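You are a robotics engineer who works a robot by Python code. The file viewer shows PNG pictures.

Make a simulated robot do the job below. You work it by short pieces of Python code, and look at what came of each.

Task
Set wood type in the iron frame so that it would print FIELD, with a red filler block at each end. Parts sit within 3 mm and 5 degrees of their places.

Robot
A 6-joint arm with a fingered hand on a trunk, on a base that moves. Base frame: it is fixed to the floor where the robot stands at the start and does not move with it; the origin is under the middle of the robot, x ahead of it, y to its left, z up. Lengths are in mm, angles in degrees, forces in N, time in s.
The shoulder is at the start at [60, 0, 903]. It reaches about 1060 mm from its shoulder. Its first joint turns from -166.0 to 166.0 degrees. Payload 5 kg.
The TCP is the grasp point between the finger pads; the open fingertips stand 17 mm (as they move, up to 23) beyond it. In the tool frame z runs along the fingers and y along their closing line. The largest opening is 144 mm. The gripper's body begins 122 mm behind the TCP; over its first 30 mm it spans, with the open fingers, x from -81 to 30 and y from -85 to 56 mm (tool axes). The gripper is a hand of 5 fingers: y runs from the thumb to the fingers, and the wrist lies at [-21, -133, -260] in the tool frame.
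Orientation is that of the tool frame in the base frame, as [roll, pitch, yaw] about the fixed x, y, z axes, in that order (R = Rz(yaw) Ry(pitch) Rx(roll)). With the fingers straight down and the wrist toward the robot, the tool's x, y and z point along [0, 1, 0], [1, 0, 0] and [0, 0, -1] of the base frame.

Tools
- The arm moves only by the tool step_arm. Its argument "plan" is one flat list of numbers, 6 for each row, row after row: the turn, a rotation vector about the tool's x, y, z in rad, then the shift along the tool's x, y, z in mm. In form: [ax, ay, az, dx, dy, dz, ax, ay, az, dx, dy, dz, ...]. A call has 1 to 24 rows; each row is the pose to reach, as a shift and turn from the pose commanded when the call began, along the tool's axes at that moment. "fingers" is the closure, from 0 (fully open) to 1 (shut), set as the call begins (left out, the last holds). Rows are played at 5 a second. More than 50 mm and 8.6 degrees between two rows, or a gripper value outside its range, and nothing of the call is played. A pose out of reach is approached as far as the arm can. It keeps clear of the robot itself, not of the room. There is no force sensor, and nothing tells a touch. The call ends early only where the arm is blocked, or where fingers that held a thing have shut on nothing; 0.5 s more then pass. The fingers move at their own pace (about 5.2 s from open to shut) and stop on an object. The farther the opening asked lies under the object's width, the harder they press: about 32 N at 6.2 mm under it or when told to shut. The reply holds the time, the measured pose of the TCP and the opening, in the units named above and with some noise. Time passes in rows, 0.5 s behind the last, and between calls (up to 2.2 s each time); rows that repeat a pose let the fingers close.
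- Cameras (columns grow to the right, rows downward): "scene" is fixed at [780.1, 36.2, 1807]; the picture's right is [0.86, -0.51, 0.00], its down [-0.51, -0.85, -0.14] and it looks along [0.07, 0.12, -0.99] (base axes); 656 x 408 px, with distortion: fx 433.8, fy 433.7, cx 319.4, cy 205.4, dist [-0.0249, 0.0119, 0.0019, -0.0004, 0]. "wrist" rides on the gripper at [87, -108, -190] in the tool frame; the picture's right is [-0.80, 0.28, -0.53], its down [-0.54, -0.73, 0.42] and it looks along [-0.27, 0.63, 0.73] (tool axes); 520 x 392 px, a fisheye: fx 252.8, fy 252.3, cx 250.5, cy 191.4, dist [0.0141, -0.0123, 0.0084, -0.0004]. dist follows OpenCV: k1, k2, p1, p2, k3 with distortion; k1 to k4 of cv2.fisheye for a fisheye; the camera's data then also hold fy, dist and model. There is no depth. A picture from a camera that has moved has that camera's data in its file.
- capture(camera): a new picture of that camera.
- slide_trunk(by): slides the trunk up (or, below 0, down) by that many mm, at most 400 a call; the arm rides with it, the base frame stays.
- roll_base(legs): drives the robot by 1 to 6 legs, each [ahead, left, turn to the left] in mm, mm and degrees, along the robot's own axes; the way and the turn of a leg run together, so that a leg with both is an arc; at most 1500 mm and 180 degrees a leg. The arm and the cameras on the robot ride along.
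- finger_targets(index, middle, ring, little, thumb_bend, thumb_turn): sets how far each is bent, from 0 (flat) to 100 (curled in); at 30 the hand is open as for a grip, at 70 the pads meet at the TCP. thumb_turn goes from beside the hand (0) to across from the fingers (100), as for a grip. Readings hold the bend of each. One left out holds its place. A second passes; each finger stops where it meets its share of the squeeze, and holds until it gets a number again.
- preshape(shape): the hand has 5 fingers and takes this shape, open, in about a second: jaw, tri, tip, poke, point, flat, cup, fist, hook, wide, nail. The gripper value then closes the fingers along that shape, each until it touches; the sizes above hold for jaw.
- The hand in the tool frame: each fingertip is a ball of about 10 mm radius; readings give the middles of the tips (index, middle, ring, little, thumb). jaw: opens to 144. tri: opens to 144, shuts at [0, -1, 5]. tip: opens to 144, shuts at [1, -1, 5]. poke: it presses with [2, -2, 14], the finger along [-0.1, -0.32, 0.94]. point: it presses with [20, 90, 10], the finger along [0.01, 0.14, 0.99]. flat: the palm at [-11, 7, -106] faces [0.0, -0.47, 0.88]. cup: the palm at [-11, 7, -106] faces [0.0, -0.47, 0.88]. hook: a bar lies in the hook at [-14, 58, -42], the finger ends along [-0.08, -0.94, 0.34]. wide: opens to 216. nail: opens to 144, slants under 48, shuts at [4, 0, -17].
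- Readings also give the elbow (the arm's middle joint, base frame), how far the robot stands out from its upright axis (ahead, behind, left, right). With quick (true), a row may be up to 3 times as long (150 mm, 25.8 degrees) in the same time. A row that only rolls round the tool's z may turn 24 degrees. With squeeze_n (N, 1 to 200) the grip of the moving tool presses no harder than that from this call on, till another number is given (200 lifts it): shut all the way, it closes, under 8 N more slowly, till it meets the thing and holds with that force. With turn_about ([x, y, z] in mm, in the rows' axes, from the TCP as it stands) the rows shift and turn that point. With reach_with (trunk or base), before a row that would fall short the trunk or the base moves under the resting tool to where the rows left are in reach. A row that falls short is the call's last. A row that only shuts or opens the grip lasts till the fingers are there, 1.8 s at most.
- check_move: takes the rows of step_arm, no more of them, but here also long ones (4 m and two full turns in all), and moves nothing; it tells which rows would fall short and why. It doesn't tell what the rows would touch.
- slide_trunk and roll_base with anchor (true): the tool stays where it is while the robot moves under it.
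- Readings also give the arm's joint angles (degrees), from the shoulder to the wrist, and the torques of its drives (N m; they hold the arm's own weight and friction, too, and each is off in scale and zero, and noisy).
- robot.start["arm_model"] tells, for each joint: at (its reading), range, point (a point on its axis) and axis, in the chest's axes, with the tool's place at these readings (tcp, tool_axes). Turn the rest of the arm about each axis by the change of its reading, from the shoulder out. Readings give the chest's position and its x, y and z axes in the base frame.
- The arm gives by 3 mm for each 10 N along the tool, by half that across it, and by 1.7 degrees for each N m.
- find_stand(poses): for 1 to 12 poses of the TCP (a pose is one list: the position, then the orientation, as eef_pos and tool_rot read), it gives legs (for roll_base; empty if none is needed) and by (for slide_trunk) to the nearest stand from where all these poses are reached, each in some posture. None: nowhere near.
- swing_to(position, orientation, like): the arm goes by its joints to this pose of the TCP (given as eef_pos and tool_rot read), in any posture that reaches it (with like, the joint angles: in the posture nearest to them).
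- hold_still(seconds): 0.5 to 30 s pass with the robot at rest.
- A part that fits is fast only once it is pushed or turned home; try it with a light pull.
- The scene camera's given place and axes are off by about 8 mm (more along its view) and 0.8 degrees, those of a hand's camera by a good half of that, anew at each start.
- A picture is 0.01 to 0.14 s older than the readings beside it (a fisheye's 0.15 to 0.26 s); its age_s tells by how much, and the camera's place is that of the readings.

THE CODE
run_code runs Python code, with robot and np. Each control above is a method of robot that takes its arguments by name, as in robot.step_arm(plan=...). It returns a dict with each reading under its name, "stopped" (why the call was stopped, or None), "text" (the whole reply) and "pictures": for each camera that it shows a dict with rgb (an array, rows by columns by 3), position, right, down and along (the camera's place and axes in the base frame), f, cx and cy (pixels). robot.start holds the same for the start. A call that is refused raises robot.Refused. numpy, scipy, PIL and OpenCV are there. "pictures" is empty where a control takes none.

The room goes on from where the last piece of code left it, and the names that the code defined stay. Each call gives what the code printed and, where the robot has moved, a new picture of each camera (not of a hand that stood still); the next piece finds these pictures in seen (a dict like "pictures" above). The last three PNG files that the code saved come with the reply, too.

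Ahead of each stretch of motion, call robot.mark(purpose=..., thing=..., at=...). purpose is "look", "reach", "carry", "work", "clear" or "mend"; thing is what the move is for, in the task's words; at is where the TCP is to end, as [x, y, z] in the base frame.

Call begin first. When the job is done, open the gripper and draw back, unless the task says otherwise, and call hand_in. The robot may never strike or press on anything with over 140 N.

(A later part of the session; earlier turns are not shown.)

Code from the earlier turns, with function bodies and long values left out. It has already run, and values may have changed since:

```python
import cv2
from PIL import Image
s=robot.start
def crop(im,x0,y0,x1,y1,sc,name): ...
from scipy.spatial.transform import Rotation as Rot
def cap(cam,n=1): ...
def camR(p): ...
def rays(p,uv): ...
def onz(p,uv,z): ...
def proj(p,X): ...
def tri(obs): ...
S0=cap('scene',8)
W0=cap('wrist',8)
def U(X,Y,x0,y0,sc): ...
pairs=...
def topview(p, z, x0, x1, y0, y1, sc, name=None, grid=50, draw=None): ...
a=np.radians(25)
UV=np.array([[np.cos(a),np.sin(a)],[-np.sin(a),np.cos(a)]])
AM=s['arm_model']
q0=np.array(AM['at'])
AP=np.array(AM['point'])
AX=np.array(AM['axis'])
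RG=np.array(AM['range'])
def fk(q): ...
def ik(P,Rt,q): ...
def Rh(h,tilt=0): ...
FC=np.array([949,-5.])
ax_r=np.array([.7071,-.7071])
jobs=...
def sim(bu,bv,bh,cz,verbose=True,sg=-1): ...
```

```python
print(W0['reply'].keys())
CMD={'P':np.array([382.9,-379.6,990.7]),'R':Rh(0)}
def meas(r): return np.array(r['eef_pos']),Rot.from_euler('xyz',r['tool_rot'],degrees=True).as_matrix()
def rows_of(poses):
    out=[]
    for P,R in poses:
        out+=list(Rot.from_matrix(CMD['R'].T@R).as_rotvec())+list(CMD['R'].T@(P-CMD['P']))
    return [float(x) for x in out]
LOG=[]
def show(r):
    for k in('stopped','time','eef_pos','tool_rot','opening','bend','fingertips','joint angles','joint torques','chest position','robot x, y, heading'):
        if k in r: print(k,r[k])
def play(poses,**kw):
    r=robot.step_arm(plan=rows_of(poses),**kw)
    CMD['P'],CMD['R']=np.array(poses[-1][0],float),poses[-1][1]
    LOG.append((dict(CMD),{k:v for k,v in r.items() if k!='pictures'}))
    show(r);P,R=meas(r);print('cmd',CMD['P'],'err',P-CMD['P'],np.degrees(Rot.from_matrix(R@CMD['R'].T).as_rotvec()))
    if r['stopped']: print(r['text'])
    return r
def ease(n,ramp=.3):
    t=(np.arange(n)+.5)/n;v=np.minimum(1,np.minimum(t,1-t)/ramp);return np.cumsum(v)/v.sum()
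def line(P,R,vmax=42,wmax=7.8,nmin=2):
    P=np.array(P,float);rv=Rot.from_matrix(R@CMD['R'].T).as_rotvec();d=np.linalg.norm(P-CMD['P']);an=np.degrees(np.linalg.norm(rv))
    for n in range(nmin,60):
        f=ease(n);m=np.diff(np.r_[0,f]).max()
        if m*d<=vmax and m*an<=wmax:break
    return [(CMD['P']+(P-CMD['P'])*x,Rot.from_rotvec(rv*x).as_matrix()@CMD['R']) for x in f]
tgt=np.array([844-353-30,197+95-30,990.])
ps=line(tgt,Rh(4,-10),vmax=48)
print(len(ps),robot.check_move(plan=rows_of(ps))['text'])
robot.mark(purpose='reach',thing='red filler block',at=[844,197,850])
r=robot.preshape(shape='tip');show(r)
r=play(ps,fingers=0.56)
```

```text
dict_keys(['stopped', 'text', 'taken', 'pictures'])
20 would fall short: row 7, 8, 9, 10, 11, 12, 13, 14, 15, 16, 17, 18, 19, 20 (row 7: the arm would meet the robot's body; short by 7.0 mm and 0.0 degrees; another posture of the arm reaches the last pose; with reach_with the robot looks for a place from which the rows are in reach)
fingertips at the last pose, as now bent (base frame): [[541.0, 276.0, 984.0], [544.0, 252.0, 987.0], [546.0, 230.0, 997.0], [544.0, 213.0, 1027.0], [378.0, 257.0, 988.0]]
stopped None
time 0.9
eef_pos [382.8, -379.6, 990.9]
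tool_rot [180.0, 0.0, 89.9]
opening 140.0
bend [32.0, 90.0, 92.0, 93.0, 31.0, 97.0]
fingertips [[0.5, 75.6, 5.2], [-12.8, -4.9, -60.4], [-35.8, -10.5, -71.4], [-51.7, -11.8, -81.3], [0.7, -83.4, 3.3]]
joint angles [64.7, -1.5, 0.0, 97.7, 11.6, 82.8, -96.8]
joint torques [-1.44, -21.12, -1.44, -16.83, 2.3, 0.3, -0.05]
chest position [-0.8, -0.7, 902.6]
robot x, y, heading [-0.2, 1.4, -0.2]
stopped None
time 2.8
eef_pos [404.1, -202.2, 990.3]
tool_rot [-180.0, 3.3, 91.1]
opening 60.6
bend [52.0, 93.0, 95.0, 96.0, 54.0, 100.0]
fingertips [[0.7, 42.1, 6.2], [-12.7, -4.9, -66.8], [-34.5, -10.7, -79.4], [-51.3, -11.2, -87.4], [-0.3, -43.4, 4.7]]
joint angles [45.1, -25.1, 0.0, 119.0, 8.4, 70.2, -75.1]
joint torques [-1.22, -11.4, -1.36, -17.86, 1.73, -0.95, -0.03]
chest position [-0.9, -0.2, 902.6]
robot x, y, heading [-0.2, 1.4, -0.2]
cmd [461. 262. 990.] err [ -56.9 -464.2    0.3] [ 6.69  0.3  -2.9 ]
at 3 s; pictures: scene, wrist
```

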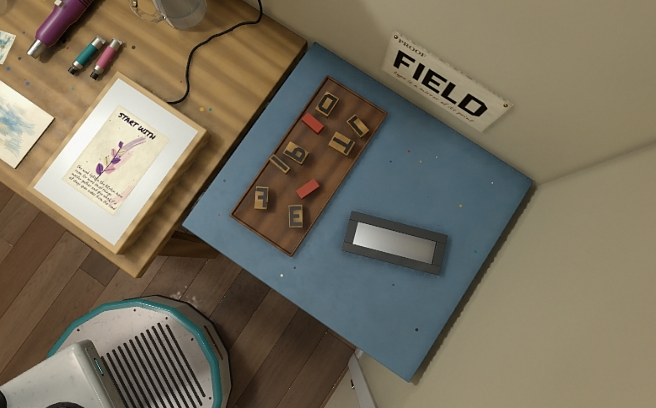

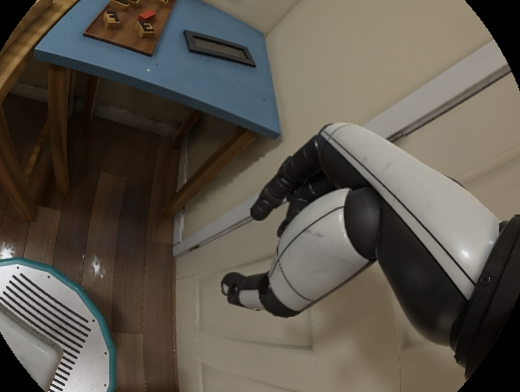

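```python
print(r['text'])
W1=cap('wrist',6)
CMD['P'],CMD['R']=meas(r)
def bez(pts,R,vmax=45,wmax=7.8,nmin=2,rv=None,rf=None):
    from math import comb
    pts=np.array([CMD['P']]+list(pts),float);k=len(pts)-1;t=np.linspace(0,1,400)
    C=sum(comb(k,i)*(t**i*(1-t)**(k-i))[:,None]*pts[i] for i in range(k+1))
    L=np.r_[0,np.cumsum(np.linalg.norm(np.diff(C,axis=0),axis=1))]
    rv=Rot.from_matrix(R@CMD['R'].T).as_rotvec();an=np.degrees(np.linalg.norm(rv))
    for n in range(nmin,60):
        f=ease(n);m=np.diff(np.r_[0,f]).max()
        if m*L[-1]<=vmax and m*an<=wmax:break
    return [(np.array([np.interp(x*L[-1],L,C[:,j]) for j in range(3)]),Rot.from_rotvec(rv*x).as_matrix()@CMD['R']) for x in f]
def chk(ps):
    t=robot.check_move(plan=rows_of(ps))['text'];return t.split('\n')[0]
for x in (461,500):
    ps=bez([(560,-60,990),(x,280,990)],Rh(4,-10));print(len(ps),chk(ps))
# limit of elbow toward trunk
for x in (440,470,500,530):
    ps=[(np.array([560,-100,990.]),Rh(4,-5)),(np.array([600,300,900.]),Rh(56,-5)),(np.array([x-50,328,848.]),Rh(56,-5))]
    q,e=ik(ps[-1][0]-[0,0,903],ps[-1][1],[-30,-10,0,130,10,35,-40]);print(x-50,np.round(q),chk(ps))
```

```text
time: 2.8
eef_pos: [404.1, -202.2, 990.3]
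tool_rot: [-180.0, 3.3, 91.1]
opening: 60.6
shape: tip
bend: [52.0, 93.0, 95.0, 96.0, 54.0, 100.0]
fingertips: [[0.7, 42.1, 6.2], [-12.7, -4.9, -66.8], [-34.5, -10.7, -79.4], [-51.3, -11.2, -87.4], [-0.3, -43.4, 4.7]]
joint angles: [45.1, -25.1, 0.0, 119.0, 8.4, 70.2, -75.1]
joint torques: [-1.22, -11.4, -1.36, -17.86, 1.73, -0.95, -0.03]
elbow: [-22.3, 81.3, 1239.3]
out of reach, approached as far as the arm can: row 7 (row 7: the arm would meet the robot's body; short by 6.0 mm and 0.0 degrees)
joints allow a turn about the tool's z of: [0.0, -80.0]
trunk travel left (down, up): [-312.0, 278.0]
robot x, y, heading: [-0.2, 1.4, -0.2]
stands out: [477.0, 319.0, 319.0, 319.0]
chest position: [-0.9, -0.2, 902.6]
chest axes: [[1.0, -0.0002, 0.0], [0.0002, 1.0, -0.0001], [0.0, 0.0001, 1.0]]
17 would fall short: row 2, 3, 4, 5, 6, 7, 8, 9, 10, 11, 12, 13, 14, 15, 16, 17 (row 2: the arm would meet the robot's body; short by 15.0 mm and 0.0 degrees; another posture of the arm reaches the last pose; with reach_with the robot looks for a place from which the rows are in reach)
17 would fall short: row 2, 3, 4, 5, 6, 7, 8, 9, 10, 11, 12, 13, 14, 15, 16, 17 (row 2: the arm would meet the robot's body; short by 15.0 mm and 0.0 degrees; another posture of the arm reaches the last pose; with reach_with the robot looks for a place from which the rows are in reach)
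390 [-41. -14.   0. 131.   4.  32. -34.] every row is in reach
420 [-37. -11.   0. 127.   8.  32. -40.] every row is in reach
450 [-35.  -7.   0. 123.  11.  33. -45.] every row is in reach
480 [-32.  -3.   0. 119.  13.  34. -50.] every row is in reach
at 3 s; pictures: scene, wrist
```

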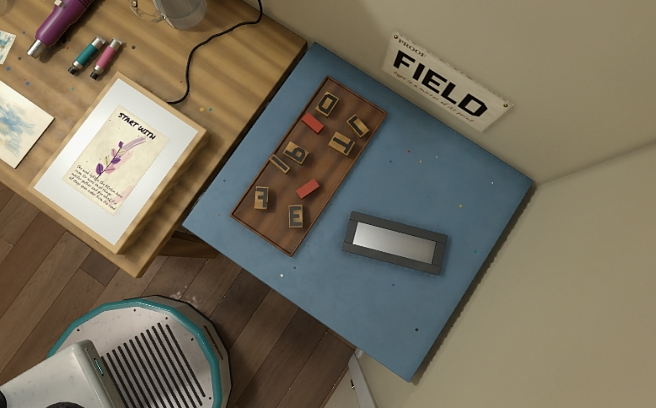

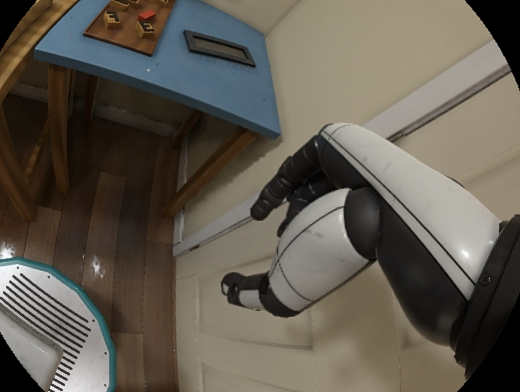

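```python
def go(ps,**kw):
    t=chk(ps)
    if 'every row' not in t: print('NOT PLAYED',t);return None
    return play(ps,**kw)
for c in ([(600,-170,985),(600,100,975)],[(640,-200,985),(640,100,975)]):
    ps=bez(c+[(480,290,970)],Rh(4,-10));t=chk(ps);print(len(ps),t)
    if 'every row' in t:
        robot.mark(purpose='reach',thing='red filler block',at=[844,197,850])
        r=play(ps);print(r['stands out']);W2=cap('wrist',6);break
```

```text
19 every row is in reach
stopped None
time 7.6
eef_pos [479.4, 291.0, 976.5]
tool_rot [179.7, 9.2, 93.8]
opening 60.7
bend [52.0, 93.0, 95.0, 96.0, 54.0, 100.0]
fingertips [[0.7, 42.1, 6.2], [-12.7, -4.9, -66.8], [-34.5, -10.7, -79.4], [-51.3, -11.2, -87.4], [-0.3, -43.4, 4.7]]
joint angles [-46.7, -5.9, 0.0, 104.4, -55.2, 73.0, 30.9]
joint torques [-1.09, -20.15, -1.39, -17.43, -1.91, -2.16, -0.03]
chest position [0.0, 1.9, 902.5]
robot x, y, heading [-0.2, 1.4, -0.2]
cmd [480. 290. 970.] err [-0.6  1.   6.5] [ 0.82 -0.24 -0.15]
[552.0, 319.0, 421.0, 319.0]
at 8 s; pictures: scene, wrist
```

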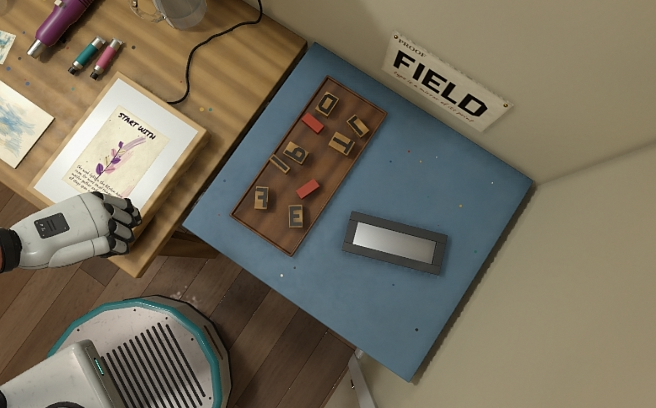

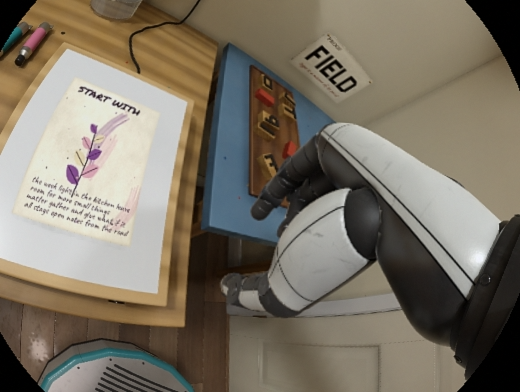

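```python
S2=cap('scene',4);r2=r
robot.mark(purpose='reach',thing='red filler block',at=[832,196,976])
r=robot.roll_base(legs=[[353,-95,0]]);print(r['text'])
W3=cap('wrist',8);S3=cap('scene',6);r3=r
crop(W3['rgb'],0,0,520,392,2.5,'a.png')
```

```text
time: 10.0
eef_pos: [825.8, 192.5, 976.4]
tool_rot: [179.8, 9.2, 93.5]
opening: 60.7
shape: tip
bend: [52.0, 93.0, 95.0, 96.0, 54.0, 100.0]
fingertips: [[0.7, 42.1, 6.2], [-12.7, -4.9, -66.8], [-34.5, -10.7, -79.4], [-51.3, -11.2, -87.4], [-0.3, -43.4, 4.7]]
joint angles: [-46.7, -5.9, 0.0, 104.3, -55.2, 73.0, 30.9]
joint torques: [-1.26, -19.72, -1.36, -17.11, -2.08, -2.29, 0.03]
elbow: [406.6, -94.4, 1259.4]
trunk travel left (down, up): [-312.0, 278.0]
robot x, y, heading: [346.2, -94.9, -0.3]
stands out: [552.0, 319.0, 421.0, 319.0]
chest position: [344.5, -96.5, 902.4]
chest axes: [[1.0, -0.0051, -0.0001], [0.0051, 1.0, -0.0012], [0.0001, 0.0012, 1.0]]
at 10 s; pictures: scene, wrist, a.png
```

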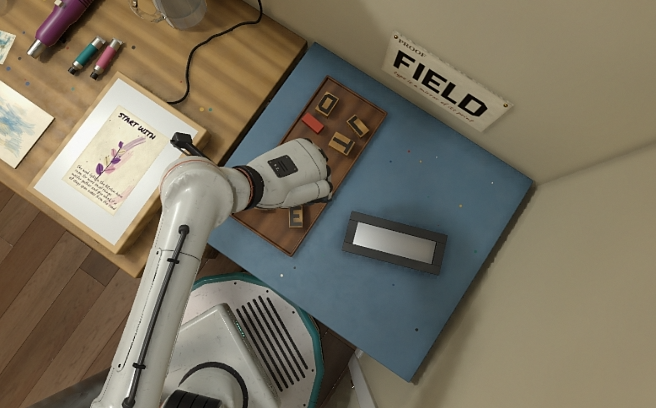

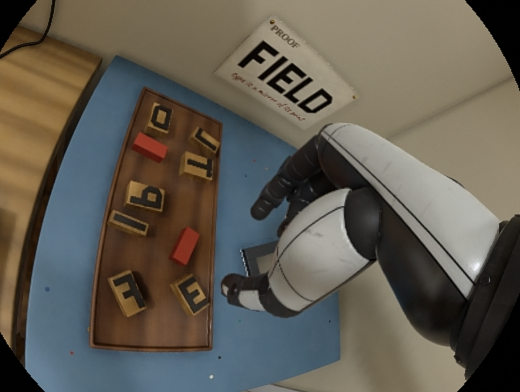

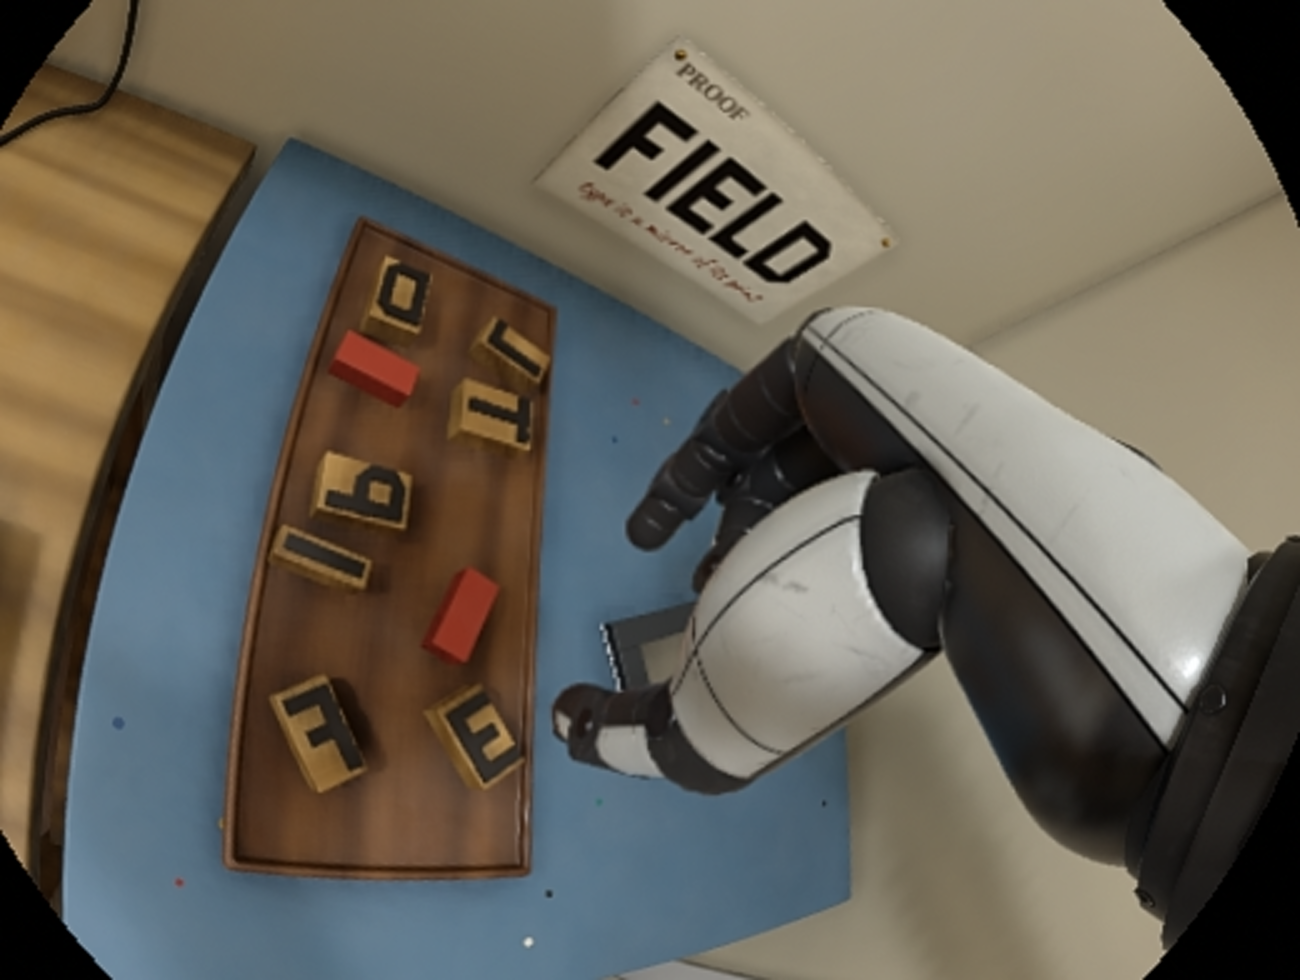

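```python
from scipy.optimize import least_squares
specks2={'white':(563,551),'dk1':(589,536),'dk2':(833,659),'bl':(787,570),'yel':(921,412),'wh2':(984,366),'red':(438,430),'blue':(449,361),'red2':(818,302),'yel2':(841,323),'wh3':(873,314),'bl2':(781,323),'grn':(951,503),'red3':(877,451),'grn2':(856,394)}
def blob(p,uv,search=3,rad=2.5):
    im=p['f32'];u,v=np.round(uv).astype(int);m=search+6
    if u<m or v<m or u>=im.shape[1]-m or v>=im.shape[0]-m: return None
    w=im[v-m:v+m+1,u-m:u+m+1]
    from scipy.ndimage import median_filter
    bg=median_filter(w,(9,9,1));b=bg[m,m]
    if not(b[2]>b[0]+15 and b[2]>70):return None
    if np.abs(bg[2:-2,2:-2]-b).max()>22:return None
    d=np.linalg.norm(w-bg,axis=2);ds=cv2.GaussianBlur(d,(0,0),.8)
    Y,X=np.mgrid[-m:m+1,-m:m+1];mk=np.hypot(X,Y)<=search
    i=np.argmax(ds*mk);c=np.array([X.ravel()[i],Y.ravel()[i]],float);pk=ds.ravel()[i]
    if pk<5:return None
    col=(w-bg).reshape(-1,3)[i];col/=np.linalg.norm(col);dd=(w-bg)@col
    for _ in range(3):
        ww=np.clip(dd-.15*dd.ravel()[i],0,None)*(np.hypot(X-c[0],Y-c[1])<=rad);c=np.array([(ww*X).sum(),(ww*Y).sum()])/ww.sum()
    return c+[u,v],pk
VIEWS={'S0':S0,'W0':W0,'W1':W1,'W2':W2,'W3':W3}
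OBS=[];PT={}
for k,uv in specks2.items():
    b=blob(S0,U(*uv,0,0,2),2)
    if b is None: print('no',k);continue
    OBS.append(('S0',k,b[0]));PT[k]=onz(S0,[b[0]],825)[0]
for vn in('W0','W1','W2','W3'):
    for k,X in PT.items():
        uv=proj(VIEWS[vn],X)[0];b=blob(VIEWS[vn],uv,6 if vn=='W3' else 4,3)
        if b is not None: OBS.append((vn,k,b[0]));print(vn,k,b[0],b[0]-uv,round(b[1]))
def toolpose(p):
    Rc=camR(p);u,_,vt=np.linalg.svd(Rc);Rc=u@vt
    R=Rc@RM.T;return p['position']-R@TM,R
Ts=[];Rs=[]
for rr in (s,r2,LOG[0][1]):
    pass
for rr,w in((s,s['pictures']['wrist']),(r2,W2),(r3,W3),(LOG[0][1],W1)):
    P,R=meas(rr);Ts.append(R.T@(w['position']-P));Rs.append(R.T@camR(w));print(Ts[-1])
TM=np.mean(Ts,0);RM=Rot.from_matrix(Rs).mean().as_matrix();print(RM.T, np.degrees((Rot.from_matrix(Rs)*Rot.from_matrix(RM).inv()).magnitude()))
for i in range(3): print(robot.capture(camera='wrist')['pictures']['wrist']['position'])
```

```text
no red3
W0 white [96.04 39.84] [0.13 0.56] 62
W0 dk2 [214.25  60.76] [-1.94 -1.41] 30
W1 white [148.01  69.65] [-1.75 -1.3 ] 70
W1 bl [233.99  72.93] [-2.87 -2.16] 11
W1 red [71.22 36.19] [ 0.15 -0.01] 18
W1 yel2 [208.76  16.  ] [-1.58 -0.98] 9
W1 bl2 [191.69  13.23] [-1.98 -1.04] 9
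W2 blue [224.63 157.6 ] [-0.51 -0.86] 37
W2 red2 [309.66 117.86] [-0.72 -1.4 ] 6
W2 bl2 [307.58 125.52] [-0.3  -0.84] 9
W3 dk1 [219.15 357.11] [-3.06 -3.88] 86
W3 red [ 71.29 352.54] [ 0.32 -5.27] 55
W3 blue [ 46.87 288.82] [ 1.76 -3.31] 49
W3 red2 [253.77 160.27] [-2.32 -1.1 ] 20
W3 bl2 [245.38 175.45] [-2.3  -1.07] 23
[  88.1 -108.5 -190. ]
[  87.71 -108.92 -189.22]
[  87.12 -108.76 -188.63]
[  87.83 -109.13 -188.07]
[[-0.8   0.28 -0.53]
 [-0.54 -0.73  0.42]
 [-0.27  0.63  0.73]] [0.09 0.06 0.1  0.11]
[ 709.5  301.7 1148.3]
[ 709.5  301.7 1148.3]
[ 709.5  301.7 1148.3]
at 10 s; pictures: none, as the robot has not moved
```

```python
from scipy.ndimage import median_filter
def blob(p,uv,search=3,rad=2.5,tol=22):
    im=p['f32'];u,v=np.round(uv).astype(int);m=search+6
    im=np.pad(im,((m,m),(m,m),(0,0)),mode='reflect')
    if u<3 or v<3 or u>=p['f32'].shape[1]-3 or v>=p['f32'].shape[0]-3: return None
    w=im[v:v+2*m+1,u:u+2*m+1]
    bg=median_filter(w,(9,9,1))
    d=np.linalg.norm(w-bg,axis=2);ds=cv2.GaussianBlur(d,(0,0),.8)
    Y,X=np.mgrid[-m:m+1,-m:m+1];mk=np.hypot(X,Y)<=search
    i=np.argmax(ds*mk);c=np.array([X.ravel()[i],Y.ravel()[i]],float);pk=ds.ravel()[i]
    b=bg.reshape(-1,3)[i]
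    if not(b[2]>b[0]+15 and b[2]>60) or pk<5:return None
    rr=np.hypot(X-c[0],Y-c[1]);ring=(rr>3.5)&(rr<4.8)
    if np.abs(w[ring]-b).max()>tol:return None
    col=(w-bg).reshape(-1,3)[i].copy();col/=np.linalg.norm(col)+1e-6;dd=(w-bg)@col
    for _ in range(3):
        ww=np.clip(dd-.15*dd.ravel()[i],0,None)*(np.hypot(X-c[0],Y-c[1])<=rad);c=np.array([(ww*X).sum(),(ww*Y).sum()])/(ww.sum()+1e-9)
    return c+[u,v],pk
def addobs(vn,k,uv):
    global OBS
    OBS=[o for o in OBS if o[:2]!=(vn,k)]+[(vn,k,np.array(uv))]
for k,uv in {'white':(528,941),'dk2':(824,803),'yel2':(667,421)}.items():
    b=blob(W3,U(*uv,0,0,2.5),2,3);print(k,b)
    if b: addobs('W3',k,b[0])
for k in('dk1','bl','yel','wh2','red'):
    b=blob(W0,U(*pairs[k][1],0,0,6),2,2.5);print(k,b)
    if b: addobs('W0',k,b[0])
def tiles(items,half=12,sc=12,name='a.png',ncol=4):
    T=[]
    for p,uv,lab in items:
        u,v=np.round(uv).astype(int);im=np.pad(p['rgb'],((half,half),(half,half),(0,0)))[v:v+2*half+1,u:u+2*half+1]
        t=cv2.resize(im,None,fx=sc,fy=sc,interpolation=cv2.INTER_CUBIC);c=((np.array(uv)-[u,v]+half+.5)*sc-.5).round().astype(int)
        cv2.drawMarker(t,tuple(map(int,c)),(0,255,0),0,8,1);cv2.putText(t,lab,(2,14),0,.5,(255,255,0),1);T.append(t)
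    while len(T)%ncol:T.append(T[0]*0)
    Image.fromarray(np.vstack([np.hstack(T[i:i+ncol]) for i in range(0,len(T),ncol)])).save(name)
MAN=[('S0','pin1',U(791,73,0,0,2)),('W2','pin1',(326,37)),('W3','pin1',U(680,55,0,0,2.5)),('S0','pin2',U(1011,211,0,0,2)),('W2','pin2',(369,80)),('W3','pin2',U(885,242,0,0,2.5)),
('S0','c4',U(629,85,0,0,2)),('W2','c4',(229,42)),('W3','c4',U(291,138,0,0,2.5)),('S0','c2',U(820,764,0,0,2)),('W1','c2',(280,133)),('W3','c2',U(850,897,0,0,2.5))]
tiles([(VIEWS[v],uv,v+k) for v,k,uv in MAN])
def tipview(W,rr,name,p=None,box=(200,170,320,320),sc=7,extra=None):
    P,R=toolpose(W);p=p or W;x0,y0,x1,y1=box
    t=cv2.resize(W['rgb'][y0:y1,x0:x1],None,fx=sc,fy=sc,interpolation=cv2.INTER_CUBIC)
    t=(255*(t/255.)**.7).astype(np.uint8)
    for i in(0,4):
        X=P+R@np.array(rr['fingertips'][i]);d=X-p['position'];d/=np.linalg.norm(d);e1=np.cross(d,[0,0,1]);e1/=np.linalg.norm(e1);e2=np.cross(d,e1)
        an=np.linspace(0,2*np.pi,24,endpoint=False);uv=proj(p,X+10*(np.outer(np.cos(an),e1)+np.outer(np.sin(an),e2)))
        for q in (uv-[x0,y0]+.5)*sc-.5: cv2.circle(t,tuple(map(int,q.round())),1,(0,255,0),-1)
    for a,b,col in (extra or []):
        q=(proj(p,np.linspace(a,b,12))-[x0,y0]+.5)*sc-.5
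        cv2.polylines(t,[np.round(q*16).astype(np.int32)],False,col,1,cv2.LINE_AA,4)
    Image.fromarray(t).save(name)
tipview(W3,r3,'b.png');tipview(W0,s,'c.png',box=(190,150,320,360),sc=6)
```

```text
white (array([210.9 , 376.36]), np.float32(133.4433))
dk2 (array([329.15, 320.93]), np.float32(37.07636))
yel2 (array([266.1, 168.1]), np.float32(22.570614))
dk1 (array([105.41,  35.  ]), np.float32(28.130308))
bl (array([184.36,  39.96]), np.float32(11.974642))
yel (array([199.98,  12.86]), np.float32(16.342731))
wh2 (array([209.44,   8.  ]), np.float32(11.734955))
red (array([32.9 , 20.54]), np.float32(11.478322))
at 10 s; pictures: a.png, b.png, c.png
```

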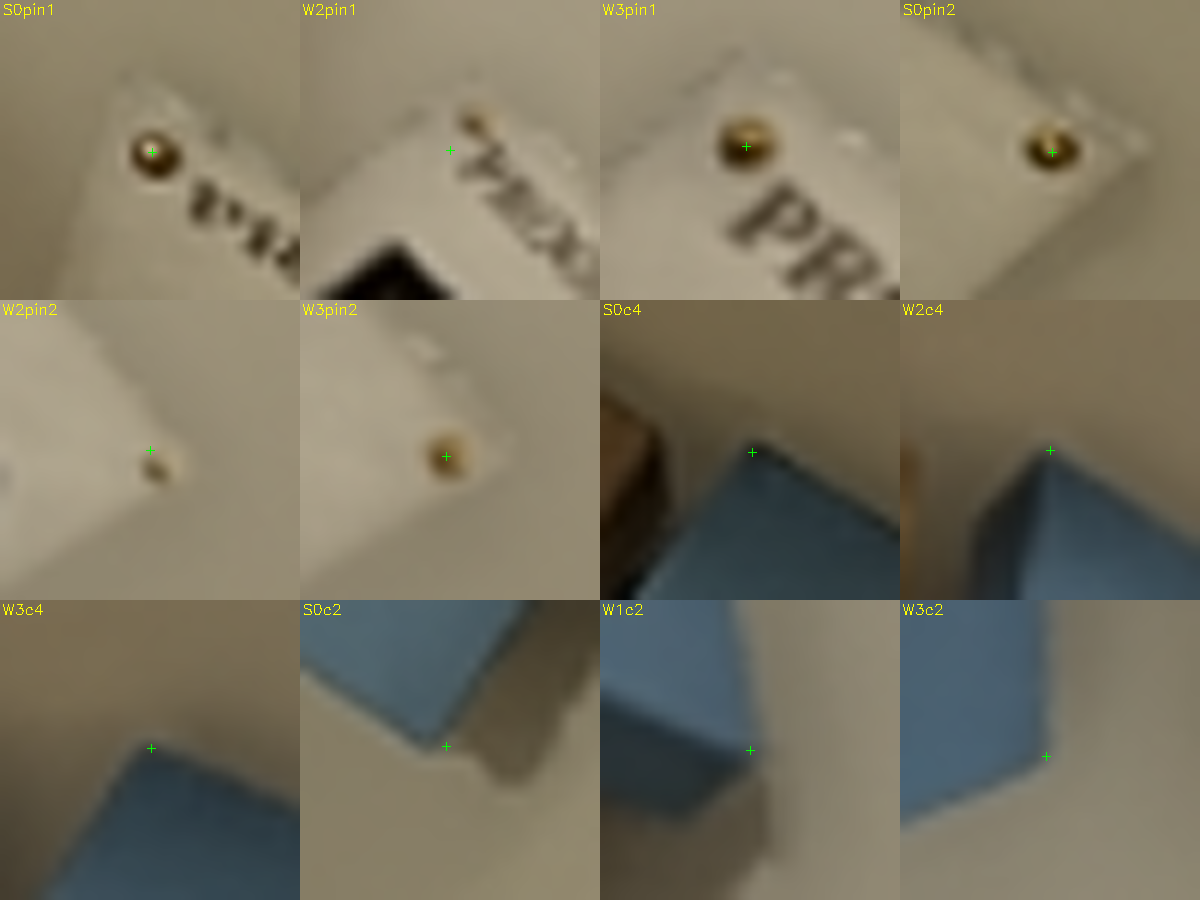

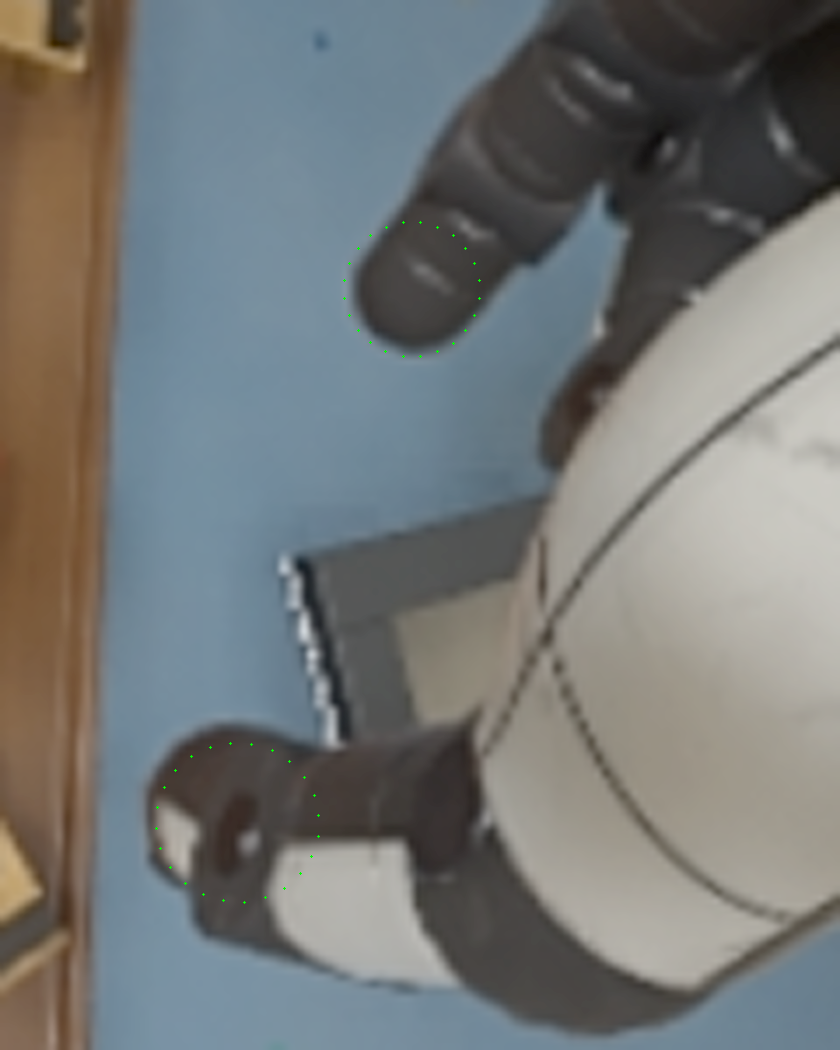

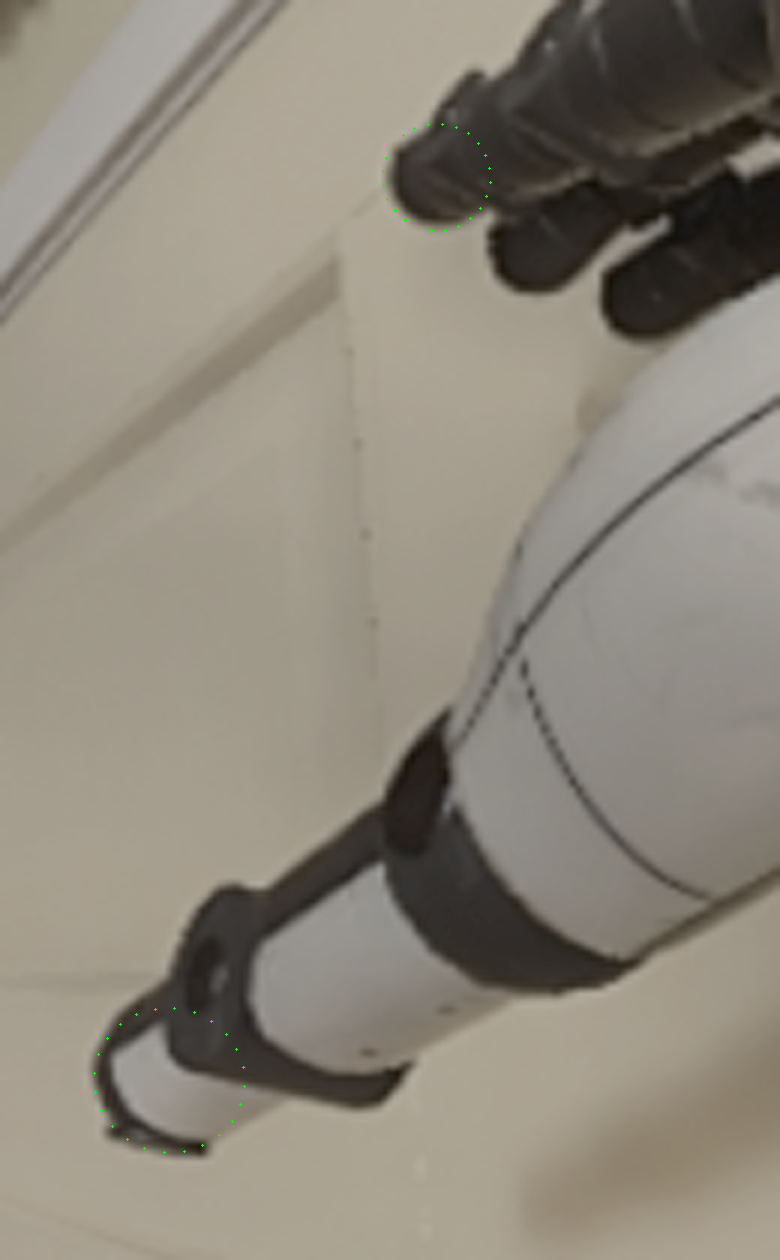

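```python
offs=[(.3,.3),(2.3,-2.6),(.1,-.2),(0,-.2),(.9,1.3),(.2,0),(0,-.7),(0,0),(0,-.8),(-.9,.6),(.6,.6),(0,.5)]
for (v,k,uv),o in zip(MAN,offs): addobs(v,k,np.array(uv)+o)
for k in('pin1','pin2','c4','c2'): PT[k]=tri([(VIEWS[v],uv) for v,kk,uv in OBS if kk==k])[0]
FREE={'pin1','pin2'}
TIPOBS=[(np.array(r3['fingertips'][0]),U(417,286,200,170,7),.6),(np.array(r3['fingertips'][4]),U(233,812,200,170,7),1.2),(np.array(s['fingertips'][0]),U(440,173,190,150,6),.7),(np.array(s['fingertips'][1]),U(537,245,190,150,6),.7),(np.array(s['fingertips'][2]),U(647,292,190,150,6),.7)]
TP={}
def corr(p,cal,dv=np.zeros(6)):
    q=dict(p)
    if p['model']=='fisheye':
        if 'tp' not in p: p['tp']=toolpose(p)
        P,R=p['tp'];P=P+dv[3:];R=Rot.from_rotvec(np.radians(dv[:3])).as_matrix()@R
        Rc=R@RM@Rot.from_rotvec(np.radians(cal[:3])).as_matrix();q['position']=P+R@(TM+cal[3:6]);q['tool']=(P,R)
    else:
        Rc=camR(p)@Rot.from_rotvec(np.radians(cal[6:9])).as_matrix();q['position']=p['position']+cal[9:12]
    q['right'],q['down'],q['along']=Rc.T;return q
CAL=np.zeros(12);ZT=825.;DV={}
def BA(verbose=False):
    global CAL,ZT,DV,CV
    ks=[k for k in PT if sum(o[1]==k for o in OBS)>=1];ws=[v for v in VIEWS if v[0]=='W']
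    x0=np.r_[CAL,ZT,np.concatenate([PT[k] for k in ks]),np.concatenate([DV.get(w,np.zeros(6)) for w in ws])]
    def un(x):
        pt={k:x[13+3*i:16+3*i] for i,k in enumerate(ks)};o=13+3*len(ks)
        return x[:12],x[12],pt,{w:x[o+6*i:o+6*i+6] for i,w in enumerate(ws)}
    byv={v:[o for o in OBS if o[0]==v] for v in VIEWS}
    def res(x):
        cal,zt,pt,dv=un(x);out=[cal/np.array([.4]*3+[3]*3+[.7]*3+[7,7,10])]
        for v in VIEWS:
            c=corr(VIEWS[v],cal,dv.get(v,np.zeros(6)))
            if byv[v]: out.append(((proj(c,[pt[o[1]] for o in byv[v]])-np.array([o[2] for o in byv[v]]))/np.array([[.6 if o[1][0]=='c' else .25] for o in byv[v]])).ravel())
            if v=='W3':
                P,R=c['tool']
                for X,uv,sg in TIPOBS: out.append((proj(c,P+R@X)[0]-uv)/sg)
        out.append(np.array([(pt[k][2]-zt)/.1 for k in ks if k not in FREE]))
        for w in ws: out.append(dv[w]/np.array([.1]*3+([.5]*3 if int(w[1:])>=3 else [1.2,1.2,.5])))
        return np.concatenate(out)
    R_=least_squares(res,x0,loss='soft_l1',f_scale=2)
    CAL,ZT,pt,DV=un(R_.x);PT.update(pt);sd=np.sqrt(np.diag(np.linalg.inv(R_.jac.T@R_.jac)))
    CV={v:corr(VIEWS[v],CAL,DV.get(v,np.zeros(6))) for v in VIEWS}
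    print('cal',CAL,'zt',round(ZT,2),'\nsd',sd[:13],'cost',round(R_.cost,1),len(R_.fun)-len(x0))
    for v in VIEWS:
        e=[np.linalg.norm(proj(CV[v],PT[o[1]])[0]-o[2]) for o in byv[v]]
        if verbose or v in list(VIEWS)[-2:]: print(v,np.round(e,1),DV.get(v))
BA(True)
for k in('pin1','pin2','c4','c2'): print(k,PT[k],UV@PT[k][:2])
_=topview(CV['W3'],850,700,1060,110,390,3.5,'a.png')
_=topview(CV['S0'],850,700,1060,110,390,3.5,'b.png')
```

```text
cal [ -0.27  -0.52   0.11  -1.15   0.34  -1.79  -0.01   0.17  -0.15  -1.66   7.86 -16.35] zt 820.72 
sd [0.09 0.09 0.09 0.86 1.23 1.48 0.22 0.22 0.11 4.22 3.26 2.18 1.5 ] cost 14.0 69
S0 [0.1 0.1 0.  0.1 0.  0.  0.  0.1 0.1 0.1 0.  0.1 0.  0.  0.  0.1 0.2 0.5] None
W0 [0.1 0.1 0.1 0.1 0.1 0.1 0.2] [ 0.06  0.02  0.   -0.2   0.64 -0.01]
W1 [0.1 0.2 0.2 0.3 0.3 0.9] [-0.13 -0.02 -0.02 -0.11 -1.84  0.05]
W2 [0.  0.2 0.4 0.1 0.1 0.3] [ 0.03  0.03  0.02  0.68  0.29 -0.05]
W3 [0.1 0.  0.1 0.1 0.1 0.1 0.1 0.1 0.1 0.1 0.1 0.1] [ 0.04 -0.   -0.01 -0.05  0.06  0.04]
pin1 [1120.8   336.57 1030.43] [1158.03 -168.64]
pin2 [1223.87  120.07 1030.82] [1159.94 -408.41]
c4 [1040.26  504.53  820.72] [1156.02   17.62]
c2 [ 819.15 -268.77  820.71] [ 628.81 -589.78]
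at 10 s; pictures: a.png, b.png
```

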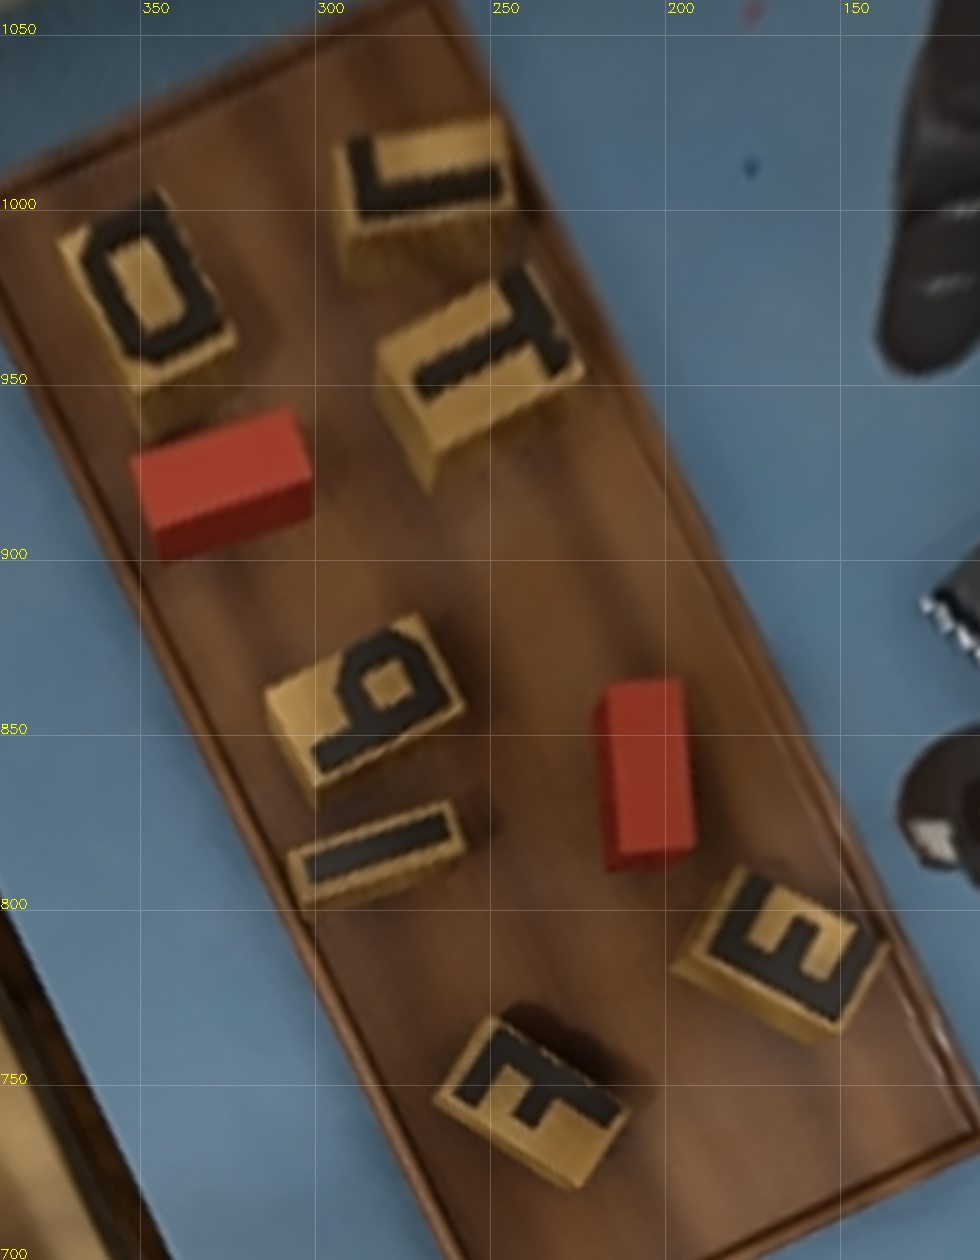

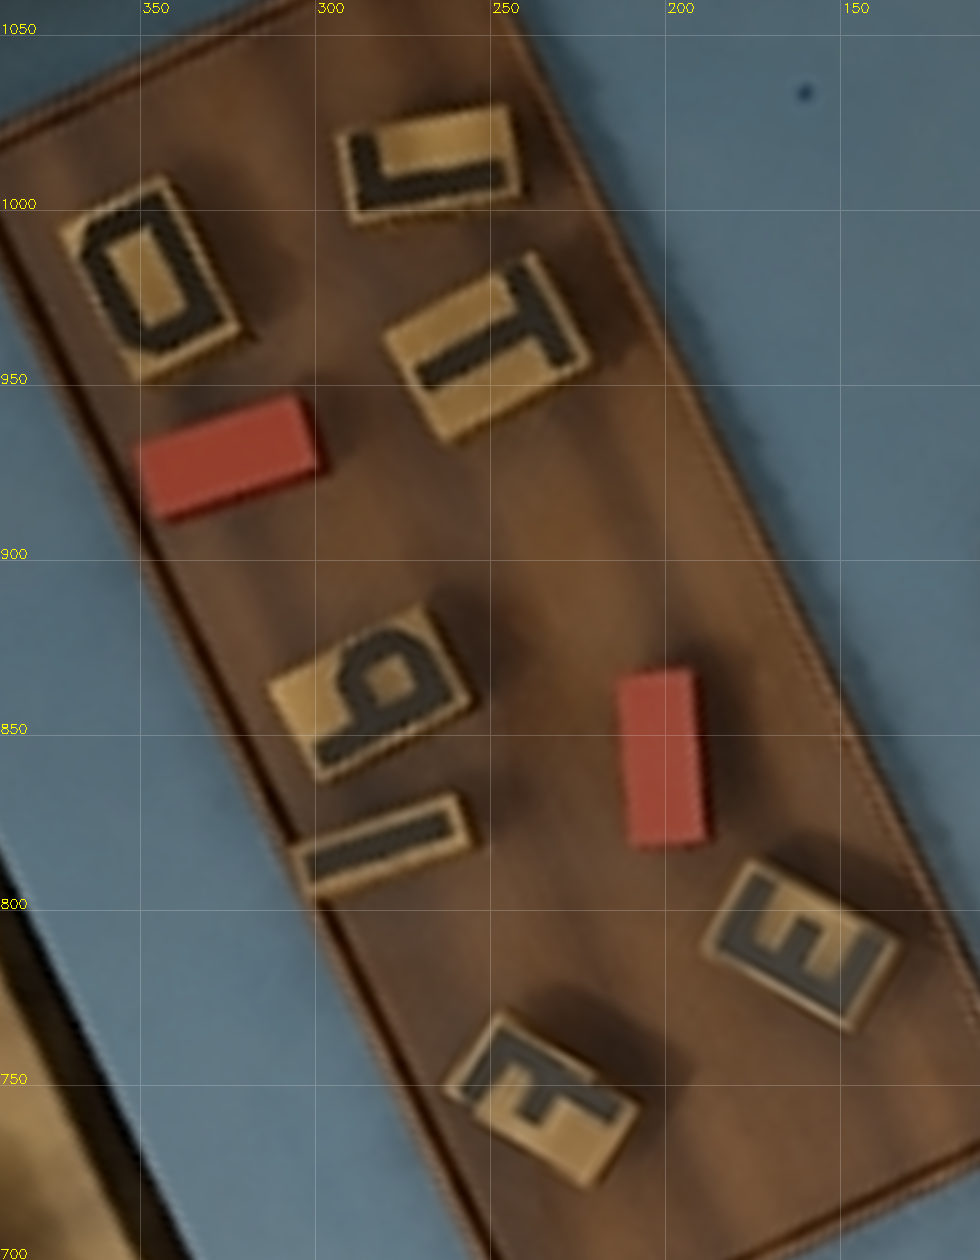

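```python
from scipy.ndimage import map_coordinates,gaussian_filter1d
def corners(b,z):
    x,y,h,L,W=b[:5];u=np.array([np.cos(np.radians(h)),np.sin(np.radians(h)),0]);v=np.array([-u[1],u[0],0]);c=np.array([x,y,z])
    return np.array([c+u*L/2+v*W/2,c-u*L/2+v*W/2,c-u*L/2-v*W/2,c+u*L/2-v*W/2])
def boxedges(b,campos,allv=False):
    T=corners(b,b[5]);B=corners(b,b[6]);E={};vis=[]
    for i in range(4):
        j=(i+1)%4;m=(T[i]+T[j])/2;n=m-T.mean(0);n/=np.linalg.norm(n);d=campos-m;vis.append(n@d/np.linalg.norm(d))
        E['t%d'%i]=(T[i],T[j])
        if allv or vis[-1]>.18:E['b%d'%i]=(B[i],B[j])
    for i in range(4):
        if allv or (max(vis[i],vis[i-1])>.3 and min(vis[i],vis[i-1])<0):E['v%d'%i]=(T[i],B[i])
    return E
def samp(p,uv):
    if 'spl' not in p:
        from scipy.ndimage import spline_filter
        p['spl']=[spline_filter(p['f32'][...,c],3) for c in range(3)]
    return np.stack([map_coordinates(p['spl'][c],[uv[...,1],uv[...,0]],order=3,prefilter=False) for c in range(3)],-1)
def edgefind(p,a,b,rng=1.5,nseg=3,t0=.12,t1=.88,wcol=None,inside=None):
    out=[];ts=np.linspace(t0,t1,nseg+1);o=np.arange(-rng-1,rng+1.01,.1)
    for k in range(nseg):
        t=np.linspace(ts[k],ts[k+1],11);uv=proj(p,a+np.outer(t,b-a));d=uv[-1]-uv[0];d/=np.linalg.norm(d);n=np.array([-d[1],d[0]])
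        if inside is not None and n@(proj(p,inside)[0]-uv[5])<0:n=-n
        pr=samp(p,uv[:,None]+o[None,:,None]*n).mean(0);g=gaussian_filter1d(pr,3,axis=0,order=1)*10
        g=np.linalg.norm(g,axis=1) if wcol is None else g@wcol
        mk=np.abs(o)<=rng;i=np.argmax(np.where(mk,g,-1e9))
        if abs(o[i])<rng-.05 and g[i]>5: out.append((t[5],uv[5]+o[i]*n,n,g[i]))
    return out
def fitbox(b,views,sig,skip=(),rng=(2.5,1.5,1.2),verbose=False,wc=np.array([.8,.2,-.55])):
    b0=np.array(b,float);b=b0.copy()
    for rg in rng:
        ms=[]
        for vi,p in enumerate(views):
            for k,(A,B) in boxedges(b,p['position']).items():
                if (vi,k) in skip or k in skip:continue
                ins=np.array([b[0],b[1],b[5] if k[0]=='t' else (b[5]+b[6])/2])
                for m in edgefind(p,A,B,rg,1 if k[0]=='v' else (4 if k[1] in'02' else 2),.18,.82,wc,ins): ms.append((vi,k)+m)
        def res(x):
            E=boxedges(x,np.zeros(3),True)
            return np.r_[[(proj(views[vi],E[k][0]+t*(E[k][1]-E[k][0]))[0]-uv)@n/(.2 if g>20 else .4) for vi,k,t,uv,n,g in ms],(x-b0)/sig]
        R_=least_squares(res,b,loss='soft_l1');b=R_.x
    if verbose: print([(m[0],m[1],round(f,1)) for m,f in zip(ms,R_.fun)])
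    return b,np.sqrt(np.mean(R_.fun**2))
BX={'f1':[843.5,201,4,50,22,843,824],'f2':[930,325,108,50,22,843,824],'F':[745.5,235.5,56,50,28,845,824],'I':[818,280,108,50,16,845,824],'E':[790,161.5,-122,50,29,845,824],'L':[1014,268,-80,50,27,845,824],'D':[982,348,28,50,34,845,824],'P':[862,284,-63,50,33,845,824],'T':[961,251,-61,50,35,845,824]}
for k in BX:
    BX[k],e=fitbox(BX[k],[CV['S0'],CV['W3']],np.array([9,9,9,9,9,9,5.]));print(k,BX[k],round(e,2))
def overlay(p,box,sc,name,boxes,lines=(),gam=.8):
    x0,y0,x1,y1=box;t=cv2.resize(p['rgb'][y0:y1,x0:x1],None,fx=sc,fy=sc,interpolation=cv2.INTER_CUBIC);t=(255*(t/255.)**gam).astype(np.uint8)
    L=[e for b in boxes for e in boxedges(b,p['position']).values()]+list(lines)
    for a,b in L:
        n=max(3,int(np.linalg.norm(a-b)/2.5))
        for q in (proj(p,np.linspace(a,b,n))-[x0,y0]+.5)*sc-.5: cv2.circle(t,tuple(map(int,q.round())),1,(0,255,0),-1)
    Image.fromarray(t).save(name)
overlay(CV['W3'],(100,95,230,325),6,'a.png',BX.values())
_=topview(CV['S0'],833,830,1070,-120,120,4,'b.png')
crop(W1['rgb'],175,20,265,75,12,'c.png')
```

```text
f1 [843.69 202.11   5.19  49.25  21.69 844.32 844.04] 0.72
f2 [930.44 327.53 107.8   49.57  21.86 844.27 844.18] 0.76
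F [745.92 236.07  58.55  50.28  29.07 844.15 824.  ] 1.31
I [817.99 282.76 108.5   50.57  16.27 845.79 829.74] 1.41
E [ 789.97  162.07 -118.57   50.32   30.28  844.7   827.47] 0.56
L [1014.16  268.54  -80.69   50.69   26.78  844.93  844.5 ] 0.9
D [981.44 349.09  26.48  50.63  34.83 844.41 844.22] 0.96
P [861.87 285.24 -61.59  49.82  32.16 846.13 828.47] 0.71
T [961.77 251.64 -60.83  49.85  36.04 844.88 844.67] 1.0
at 10 s; pictures: a.png, b.png, c.png
```

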